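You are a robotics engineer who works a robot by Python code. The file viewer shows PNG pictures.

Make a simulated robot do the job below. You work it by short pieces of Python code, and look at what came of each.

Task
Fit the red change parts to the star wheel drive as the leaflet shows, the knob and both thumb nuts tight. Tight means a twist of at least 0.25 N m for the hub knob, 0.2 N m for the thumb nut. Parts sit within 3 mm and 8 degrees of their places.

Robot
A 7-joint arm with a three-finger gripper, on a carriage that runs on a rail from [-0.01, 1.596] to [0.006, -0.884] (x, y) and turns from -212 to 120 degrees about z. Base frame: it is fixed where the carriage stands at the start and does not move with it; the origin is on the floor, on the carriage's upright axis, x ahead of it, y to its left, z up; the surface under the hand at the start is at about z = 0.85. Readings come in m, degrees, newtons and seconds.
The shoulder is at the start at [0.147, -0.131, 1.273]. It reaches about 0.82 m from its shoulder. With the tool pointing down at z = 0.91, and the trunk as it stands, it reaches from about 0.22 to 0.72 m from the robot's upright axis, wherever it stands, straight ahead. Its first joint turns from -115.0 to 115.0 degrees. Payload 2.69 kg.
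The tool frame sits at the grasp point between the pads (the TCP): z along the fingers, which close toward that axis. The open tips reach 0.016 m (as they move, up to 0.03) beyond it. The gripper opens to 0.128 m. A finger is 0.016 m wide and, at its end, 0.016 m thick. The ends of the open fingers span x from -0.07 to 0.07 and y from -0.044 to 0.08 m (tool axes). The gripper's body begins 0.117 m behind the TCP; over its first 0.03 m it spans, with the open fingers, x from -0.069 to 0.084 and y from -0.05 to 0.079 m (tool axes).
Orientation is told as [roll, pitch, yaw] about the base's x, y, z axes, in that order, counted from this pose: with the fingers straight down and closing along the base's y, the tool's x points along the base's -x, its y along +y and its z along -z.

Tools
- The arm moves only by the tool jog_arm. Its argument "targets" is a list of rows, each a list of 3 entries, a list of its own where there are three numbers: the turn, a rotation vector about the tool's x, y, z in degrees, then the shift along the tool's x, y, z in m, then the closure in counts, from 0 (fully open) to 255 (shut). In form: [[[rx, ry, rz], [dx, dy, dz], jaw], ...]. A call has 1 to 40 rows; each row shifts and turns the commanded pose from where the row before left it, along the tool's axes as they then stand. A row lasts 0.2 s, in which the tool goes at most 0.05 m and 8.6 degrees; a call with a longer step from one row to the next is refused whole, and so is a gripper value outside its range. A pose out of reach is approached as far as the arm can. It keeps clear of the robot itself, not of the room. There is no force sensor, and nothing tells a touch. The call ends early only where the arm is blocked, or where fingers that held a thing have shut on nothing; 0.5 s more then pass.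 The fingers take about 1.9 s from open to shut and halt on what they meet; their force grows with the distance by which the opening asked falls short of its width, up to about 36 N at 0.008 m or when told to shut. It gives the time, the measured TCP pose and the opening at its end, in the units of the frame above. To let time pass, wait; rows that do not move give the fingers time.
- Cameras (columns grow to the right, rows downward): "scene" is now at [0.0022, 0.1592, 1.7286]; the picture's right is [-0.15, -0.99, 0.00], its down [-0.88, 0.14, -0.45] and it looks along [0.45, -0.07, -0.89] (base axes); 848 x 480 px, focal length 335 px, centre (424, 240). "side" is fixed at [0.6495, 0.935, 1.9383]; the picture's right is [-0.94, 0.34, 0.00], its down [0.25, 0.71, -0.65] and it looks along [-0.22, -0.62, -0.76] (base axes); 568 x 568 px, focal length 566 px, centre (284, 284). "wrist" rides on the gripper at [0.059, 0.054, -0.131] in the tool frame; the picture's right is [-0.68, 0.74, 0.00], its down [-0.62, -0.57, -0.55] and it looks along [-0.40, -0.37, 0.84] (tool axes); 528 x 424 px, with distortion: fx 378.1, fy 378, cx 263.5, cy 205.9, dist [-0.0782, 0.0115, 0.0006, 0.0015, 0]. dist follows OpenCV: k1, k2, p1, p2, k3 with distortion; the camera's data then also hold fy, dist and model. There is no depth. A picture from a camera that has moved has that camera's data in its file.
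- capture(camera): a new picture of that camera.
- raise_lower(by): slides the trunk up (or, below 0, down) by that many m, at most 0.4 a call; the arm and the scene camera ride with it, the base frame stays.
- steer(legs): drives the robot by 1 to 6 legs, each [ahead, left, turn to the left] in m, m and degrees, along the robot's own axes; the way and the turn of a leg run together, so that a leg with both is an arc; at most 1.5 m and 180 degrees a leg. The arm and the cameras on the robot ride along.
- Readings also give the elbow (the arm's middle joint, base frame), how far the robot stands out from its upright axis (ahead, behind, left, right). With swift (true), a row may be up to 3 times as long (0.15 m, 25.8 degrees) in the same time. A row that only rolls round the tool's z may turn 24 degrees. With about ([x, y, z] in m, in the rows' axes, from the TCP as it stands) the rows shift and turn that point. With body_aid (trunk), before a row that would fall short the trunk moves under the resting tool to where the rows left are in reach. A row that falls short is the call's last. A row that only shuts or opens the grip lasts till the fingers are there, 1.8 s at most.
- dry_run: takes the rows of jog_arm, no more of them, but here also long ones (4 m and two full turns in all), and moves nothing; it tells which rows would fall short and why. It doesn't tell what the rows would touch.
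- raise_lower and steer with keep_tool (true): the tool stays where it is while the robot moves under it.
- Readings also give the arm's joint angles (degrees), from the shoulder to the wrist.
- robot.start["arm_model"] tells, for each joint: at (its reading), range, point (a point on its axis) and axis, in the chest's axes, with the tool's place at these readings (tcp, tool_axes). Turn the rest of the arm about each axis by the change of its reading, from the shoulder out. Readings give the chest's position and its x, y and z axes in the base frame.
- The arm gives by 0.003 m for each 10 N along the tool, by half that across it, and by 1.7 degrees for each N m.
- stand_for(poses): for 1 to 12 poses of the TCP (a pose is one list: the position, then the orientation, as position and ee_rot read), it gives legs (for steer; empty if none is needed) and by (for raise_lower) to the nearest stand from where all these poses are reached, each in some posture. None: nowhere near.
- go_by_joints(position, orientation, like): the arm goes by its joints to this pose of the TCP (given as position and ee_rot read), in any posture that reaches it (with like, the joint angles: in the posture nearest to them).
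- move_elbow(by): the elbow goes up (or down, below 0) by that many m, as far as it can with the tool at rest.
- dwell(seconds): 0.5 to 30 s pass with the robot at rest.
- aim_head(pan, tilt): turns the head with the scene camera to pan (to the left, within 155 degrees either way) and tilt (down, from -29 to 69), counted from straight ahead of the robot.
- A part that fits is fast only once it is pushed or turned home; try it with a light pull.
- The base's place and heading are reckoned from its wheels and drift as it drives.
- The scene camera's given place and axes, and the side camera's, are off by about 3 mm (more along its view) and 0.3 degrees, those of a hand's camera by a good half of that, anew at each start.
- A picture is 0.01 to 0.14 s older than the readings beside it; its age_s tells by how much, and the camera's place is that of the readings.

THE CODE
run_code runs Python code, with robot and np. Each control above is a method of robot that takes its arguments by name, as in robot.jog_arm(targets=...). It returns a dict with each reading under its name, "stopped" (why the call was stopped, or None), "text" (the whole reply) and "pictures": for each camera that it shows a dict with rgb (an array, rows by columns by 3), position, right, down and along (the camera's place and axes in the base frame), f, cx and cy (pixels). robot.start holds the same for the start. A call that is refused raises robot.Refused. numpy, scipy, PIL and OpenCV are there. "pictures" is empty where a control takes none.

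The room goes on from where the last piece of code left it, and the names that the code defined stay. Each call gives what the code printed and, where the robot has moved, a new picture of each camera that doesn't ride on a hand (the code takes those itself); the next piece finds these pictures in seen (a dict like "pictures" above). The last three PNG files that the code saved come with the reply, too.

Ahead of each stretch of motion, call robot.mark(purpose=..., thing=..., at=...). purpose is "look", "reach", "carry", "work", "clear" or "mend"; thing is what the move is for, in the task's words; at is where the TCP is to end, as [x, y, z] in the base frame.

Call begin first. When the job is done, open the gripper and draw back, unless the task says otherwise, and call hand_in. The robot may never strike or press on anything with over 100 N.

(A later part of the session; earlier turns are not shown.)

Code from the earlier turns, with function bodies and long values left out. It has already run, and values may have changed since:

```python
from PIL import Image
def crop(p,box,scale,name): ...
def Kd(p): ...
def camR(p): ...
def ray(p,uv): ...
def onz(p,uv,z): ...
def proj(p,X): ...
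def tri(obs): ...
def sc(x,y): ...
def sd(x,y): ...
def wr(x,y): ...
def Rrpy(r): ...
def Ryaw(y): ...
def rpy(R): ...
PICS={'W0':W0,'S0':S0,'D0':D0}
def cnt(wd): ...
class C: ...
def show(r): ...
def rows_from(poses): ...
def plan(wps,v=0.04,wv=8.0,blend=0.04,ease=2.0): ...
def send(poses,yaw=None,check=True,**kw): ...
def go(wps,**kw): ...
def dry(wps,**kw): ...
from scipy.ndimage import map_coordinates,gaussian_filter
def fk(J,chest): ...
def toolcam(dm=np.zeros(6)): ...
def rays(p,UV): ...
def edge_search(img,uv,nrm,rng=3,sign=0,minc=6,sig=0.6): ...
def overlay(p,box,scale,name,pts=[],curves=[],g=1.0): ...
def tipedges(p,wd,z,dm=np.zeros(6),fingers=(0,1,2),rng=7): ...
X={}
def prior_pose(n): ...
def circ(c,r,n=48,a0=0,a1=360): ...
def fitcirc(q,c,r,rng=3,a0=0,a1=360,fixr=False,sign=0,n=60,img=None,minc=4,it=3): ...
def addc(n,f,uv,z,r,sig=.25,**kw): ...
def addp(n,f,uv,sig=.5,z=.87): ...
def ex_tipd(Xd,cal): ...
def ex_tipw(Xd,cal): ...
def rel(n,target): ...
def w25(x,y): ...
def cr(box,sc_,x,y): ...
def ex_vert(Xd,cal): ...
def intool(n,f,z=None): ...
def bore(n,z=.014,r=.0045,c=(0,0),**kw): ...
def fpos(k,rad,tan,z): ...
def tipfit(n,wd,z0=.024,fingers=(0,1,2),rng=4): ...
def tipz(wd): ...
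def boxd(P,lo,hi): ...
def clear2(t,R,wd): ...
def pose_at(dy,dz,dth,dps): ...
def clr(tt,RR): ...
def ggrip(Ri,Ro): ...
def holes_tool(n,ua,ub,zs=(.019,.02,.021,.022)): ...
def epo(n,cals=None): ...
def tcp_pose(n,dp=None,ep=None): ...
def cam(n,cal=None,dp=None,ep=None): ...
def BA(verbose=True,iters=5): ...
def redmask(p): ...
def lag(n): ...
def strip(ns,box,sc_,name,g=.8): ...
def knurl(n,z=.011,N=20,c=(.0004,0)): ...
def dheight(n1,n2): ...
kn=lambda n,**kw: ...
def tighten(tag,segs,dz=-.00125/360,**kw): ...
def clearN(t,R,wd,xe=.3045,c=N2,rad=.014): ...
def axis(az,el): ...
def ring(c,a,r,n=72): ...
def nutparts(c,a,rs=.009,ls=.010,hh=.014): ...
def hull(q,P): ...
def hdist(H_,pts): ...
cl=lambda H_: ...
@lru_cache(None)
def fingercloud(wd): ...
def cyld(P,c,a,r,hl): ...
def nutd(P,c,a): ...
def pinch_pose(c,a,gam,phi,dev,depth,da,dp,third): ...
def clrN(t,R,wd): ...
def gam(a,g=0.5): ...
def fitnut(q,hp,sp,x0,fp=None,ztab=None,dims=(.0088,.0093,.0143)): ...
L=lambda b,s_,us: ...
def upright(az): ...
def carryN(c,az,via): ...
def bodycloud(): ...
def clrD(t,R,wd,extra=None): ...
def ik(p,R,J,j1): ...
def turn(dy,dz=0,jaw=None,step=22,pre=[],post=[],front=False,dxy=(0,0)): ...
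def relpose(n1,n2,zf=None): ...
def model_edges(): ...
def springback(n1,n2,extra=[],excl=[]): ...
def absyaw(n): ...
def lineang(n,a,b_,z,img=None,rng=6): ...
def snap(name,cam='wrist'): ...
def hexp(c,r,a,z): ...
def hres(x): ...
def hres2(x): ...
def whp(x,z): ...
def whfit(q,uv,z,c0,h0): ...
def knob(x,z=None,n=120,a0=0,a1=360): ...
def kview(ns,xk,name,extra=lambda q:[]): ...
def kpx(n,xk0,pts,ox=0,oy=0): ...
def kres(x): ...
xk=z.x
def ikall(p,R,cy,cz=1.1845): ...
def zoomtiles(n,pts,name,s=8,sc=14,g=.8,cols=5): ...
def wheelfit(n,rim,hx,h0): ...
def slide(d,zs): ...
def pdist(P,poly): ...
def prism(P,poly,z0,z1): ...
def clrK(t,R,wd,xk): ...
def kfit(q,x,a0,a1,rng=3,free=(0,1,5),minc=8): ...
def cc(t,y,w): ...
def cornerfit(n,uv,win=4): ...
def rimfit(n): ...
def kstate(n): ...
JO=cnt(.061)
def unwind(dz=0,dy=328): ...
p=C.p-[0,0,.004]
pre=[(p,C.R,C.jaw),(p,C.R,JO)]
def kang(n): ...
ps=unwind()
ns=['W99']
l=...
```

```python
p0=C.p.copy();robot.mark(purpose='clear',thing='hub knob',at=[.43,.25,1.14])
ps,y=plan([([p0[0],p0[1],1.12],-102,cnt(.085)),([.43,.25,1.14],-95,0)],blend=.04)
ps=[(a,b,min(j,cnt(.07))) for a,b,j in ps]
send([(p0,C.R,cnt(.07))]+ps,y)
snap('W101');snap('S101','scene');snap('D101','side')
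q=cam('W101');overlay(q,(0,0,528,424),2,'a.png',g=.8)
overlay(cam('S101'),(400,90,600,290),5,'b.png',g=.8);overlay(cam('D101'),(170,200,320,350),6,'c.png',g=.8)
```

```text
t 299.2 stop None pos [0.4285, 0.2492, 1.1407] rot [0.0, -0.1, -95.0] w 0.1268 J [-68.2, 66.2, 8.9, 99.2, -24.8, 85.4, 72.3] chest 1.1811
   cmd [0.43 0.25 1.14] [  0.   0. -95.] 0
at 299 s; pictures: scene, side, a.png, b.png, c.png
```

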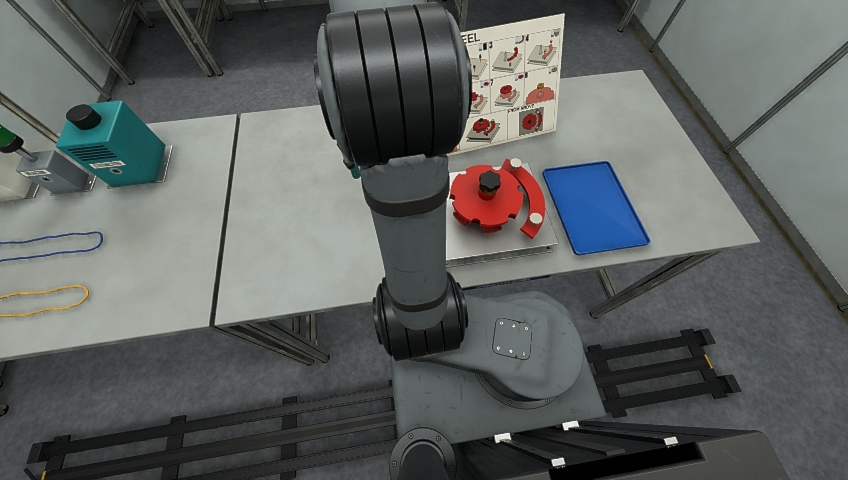

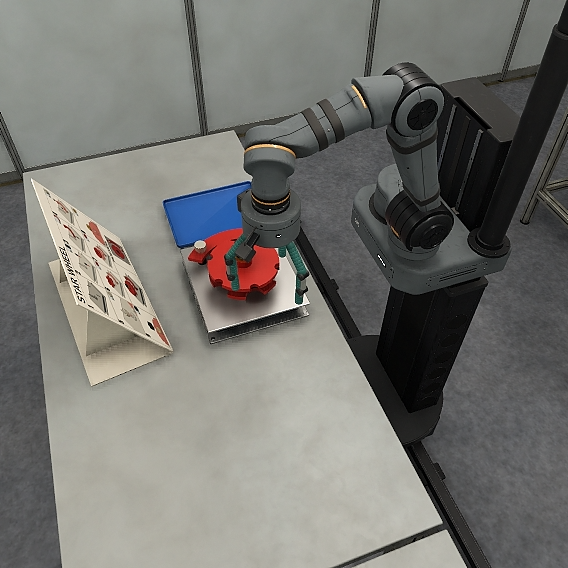

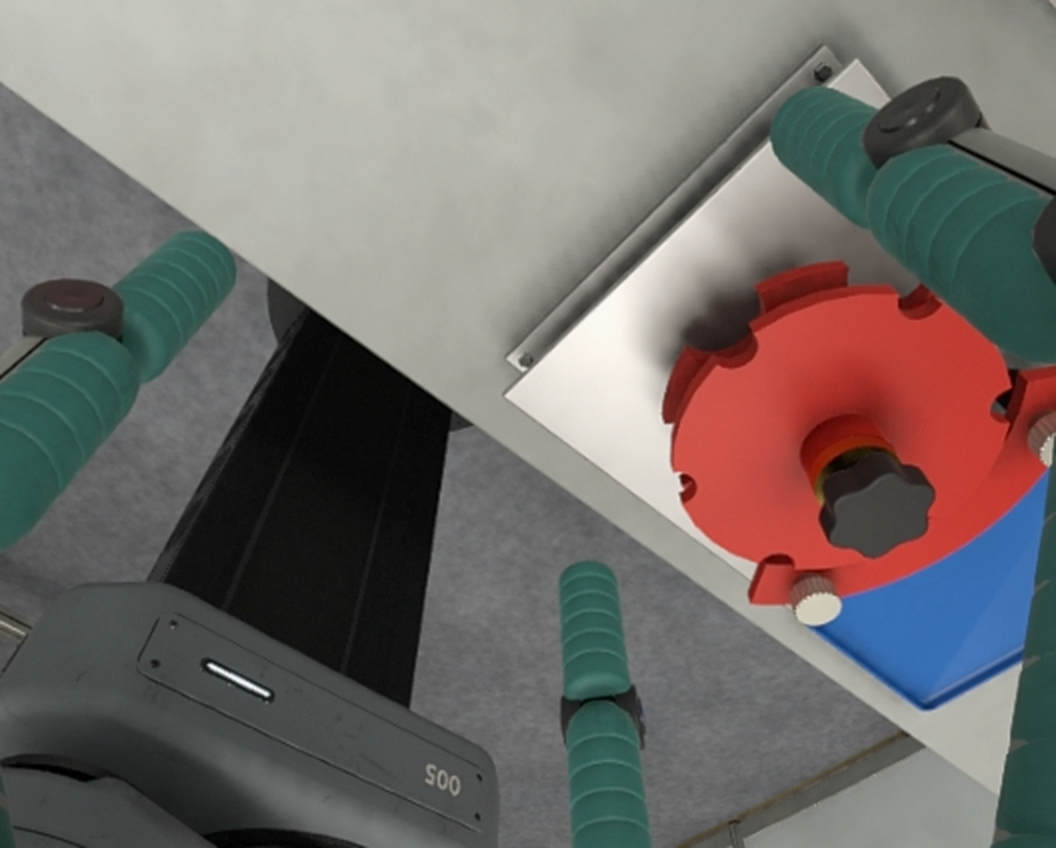

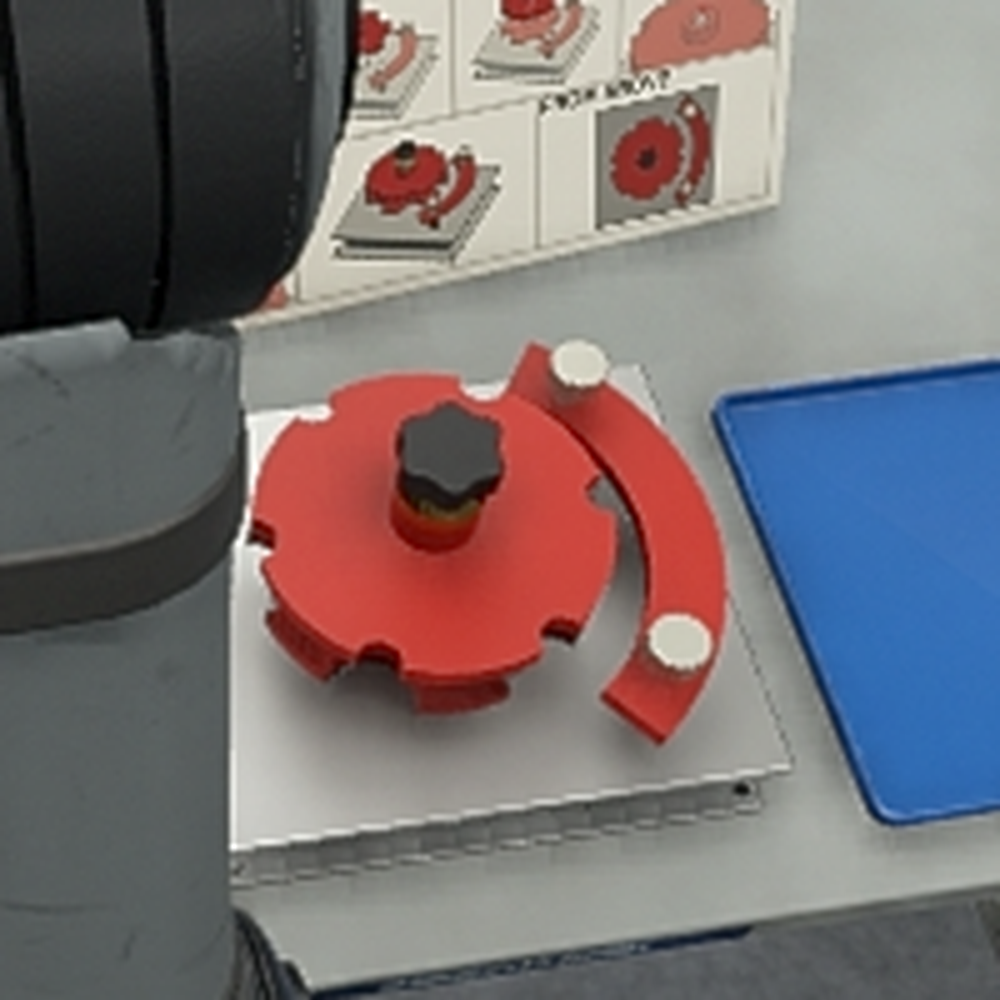

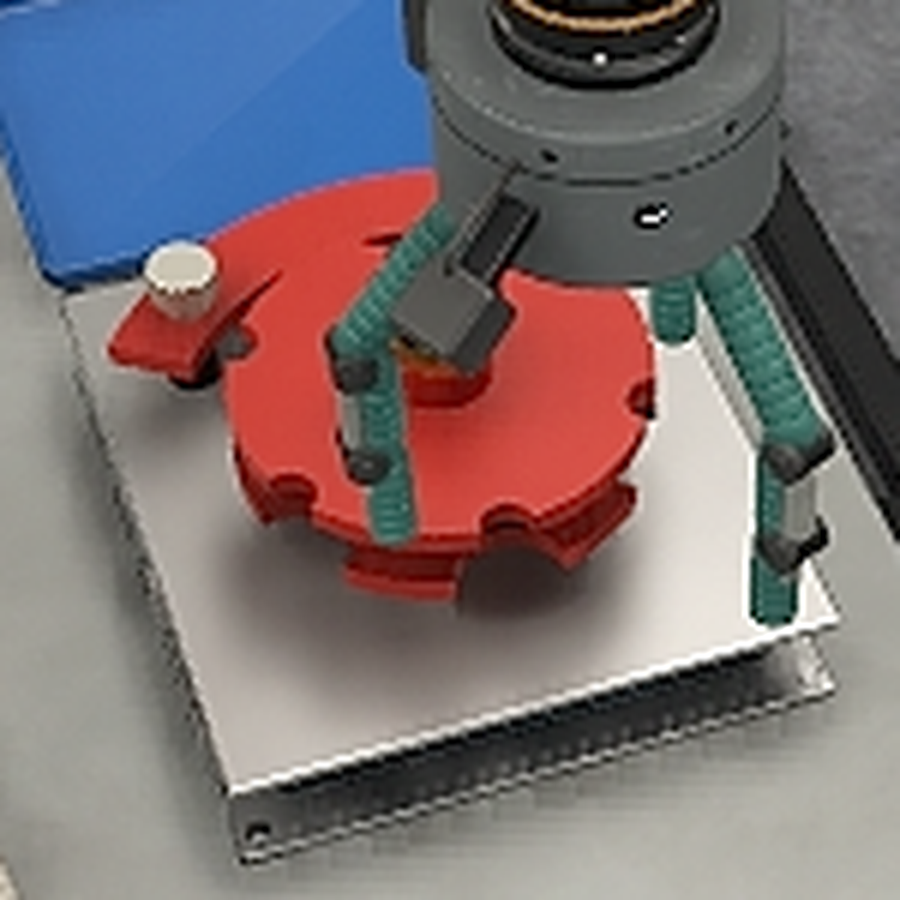

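```python
addp('W101','c near left',wr(503.5,395));addp('W101','c far left',wr(858,58));BA([])
xf=np.array([.4293,.0381,1.023,.023,.0021,48.9,0]);q=cam('W101');print(kfit(q,xf,170,330,minc=6))
cv=lambda q:[proj(q,knob(xf)),proj(q,circ([.349,-.0587,.965],.014)),proj(q,circ([.5112,-.0574,.965],.014))]
pt=lambda q:[proj(q,whp([.4292,.038,.085,30.4,7.6],.969)),proj(q,whp([.4292,.038,.085,30.4,15.2],.941))]
overlay(q,(320,115,528,325),4.5,'a.png',curves=cv(q),pts=pt(q),g=.7)
q=cam('S101');overlay(q,(440,150,560,250),8,'b.png',curves=cv(q),pts=pt(q),g=.7)
Image.fromarray(np.hstack([PICS['D0']['rgb'],PICS['D101']['rgb']])).save('c.png')
```

```text
chi2 154.7 n 212
W [1.13 0.43 0.26] [ 0.175 -0.227 -0.017] sd [0.19 0.19 0.33]
E2 [-0.04 -1.17 -0.02] [-0.     0.     0.112] sd [0.37 0.7  0.1 ]
knob [ 0.4297  0.0387  1.023   0.023   0.0021 49.7928  0.    ] 0.1 120
[ 0.4297  0.0387  1.023   0.023   0.0021 49.7928  0.    ]
at 299 s; pictures: a.png, b.png, c.png
```

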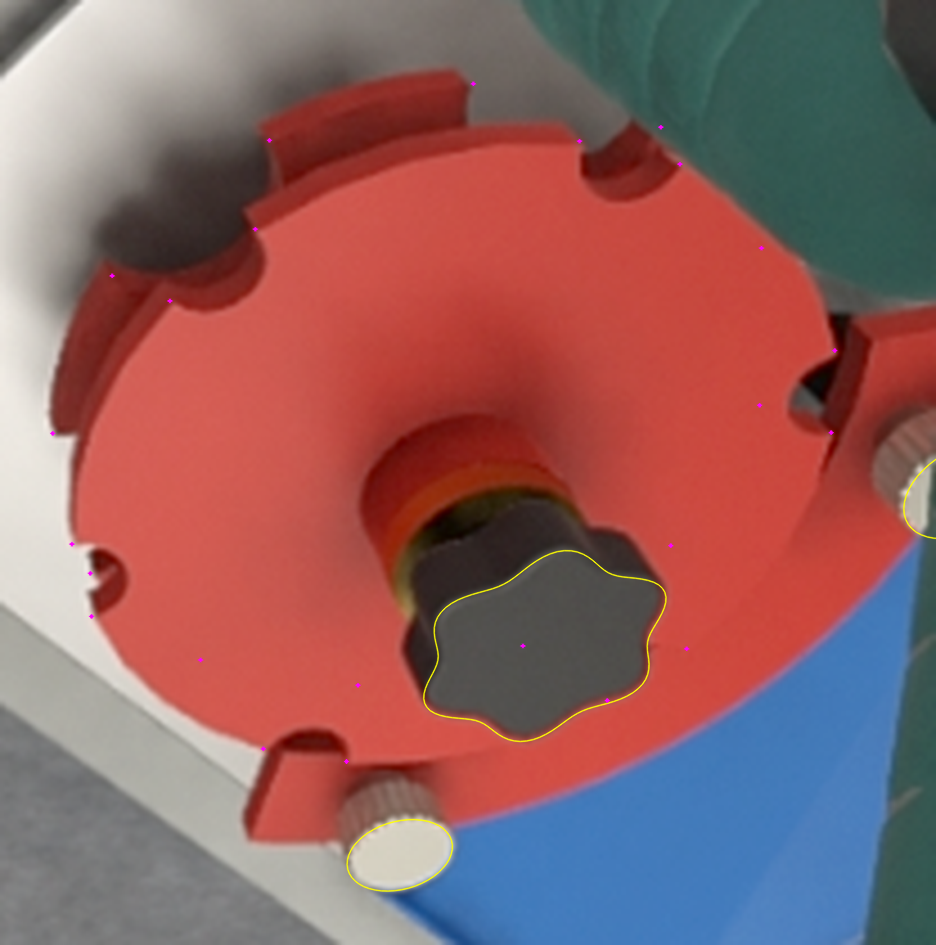

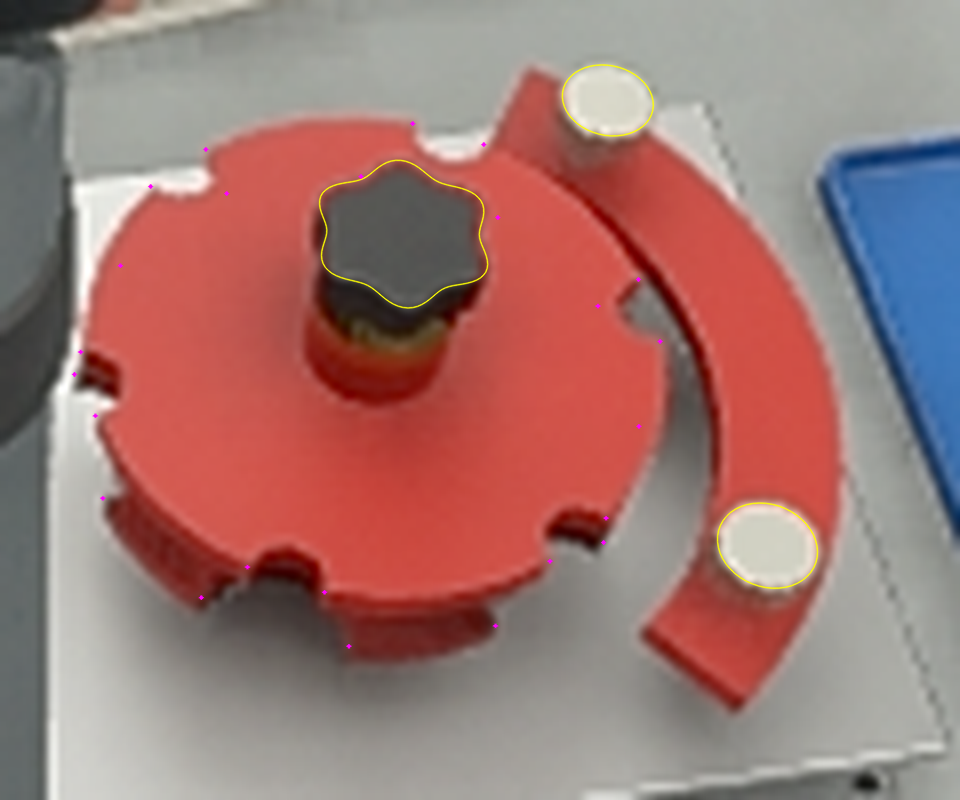

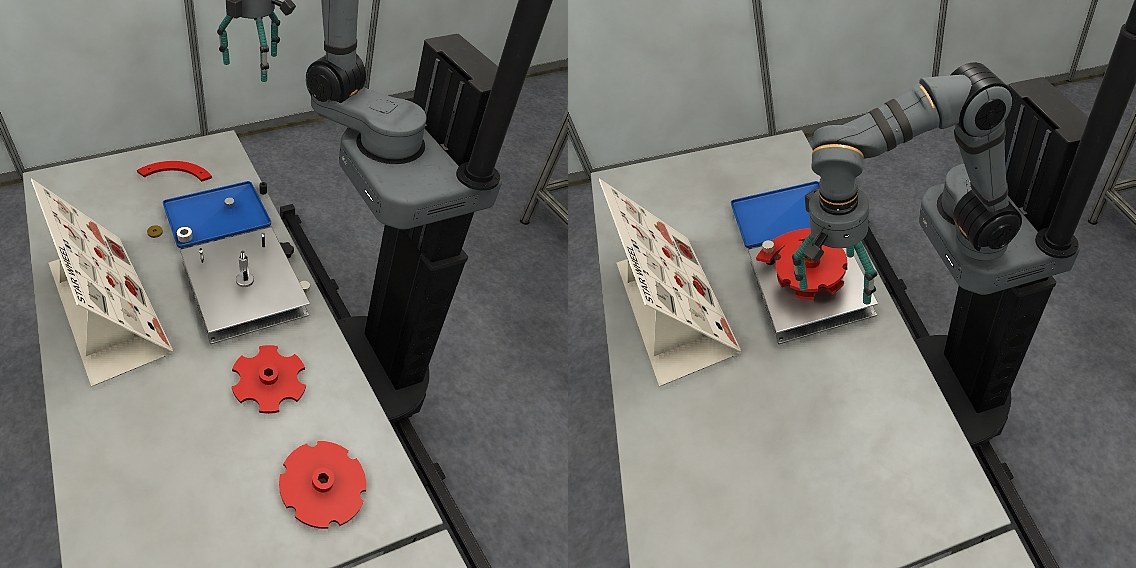

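Request:
hand_in()

```text
Handed in.
```

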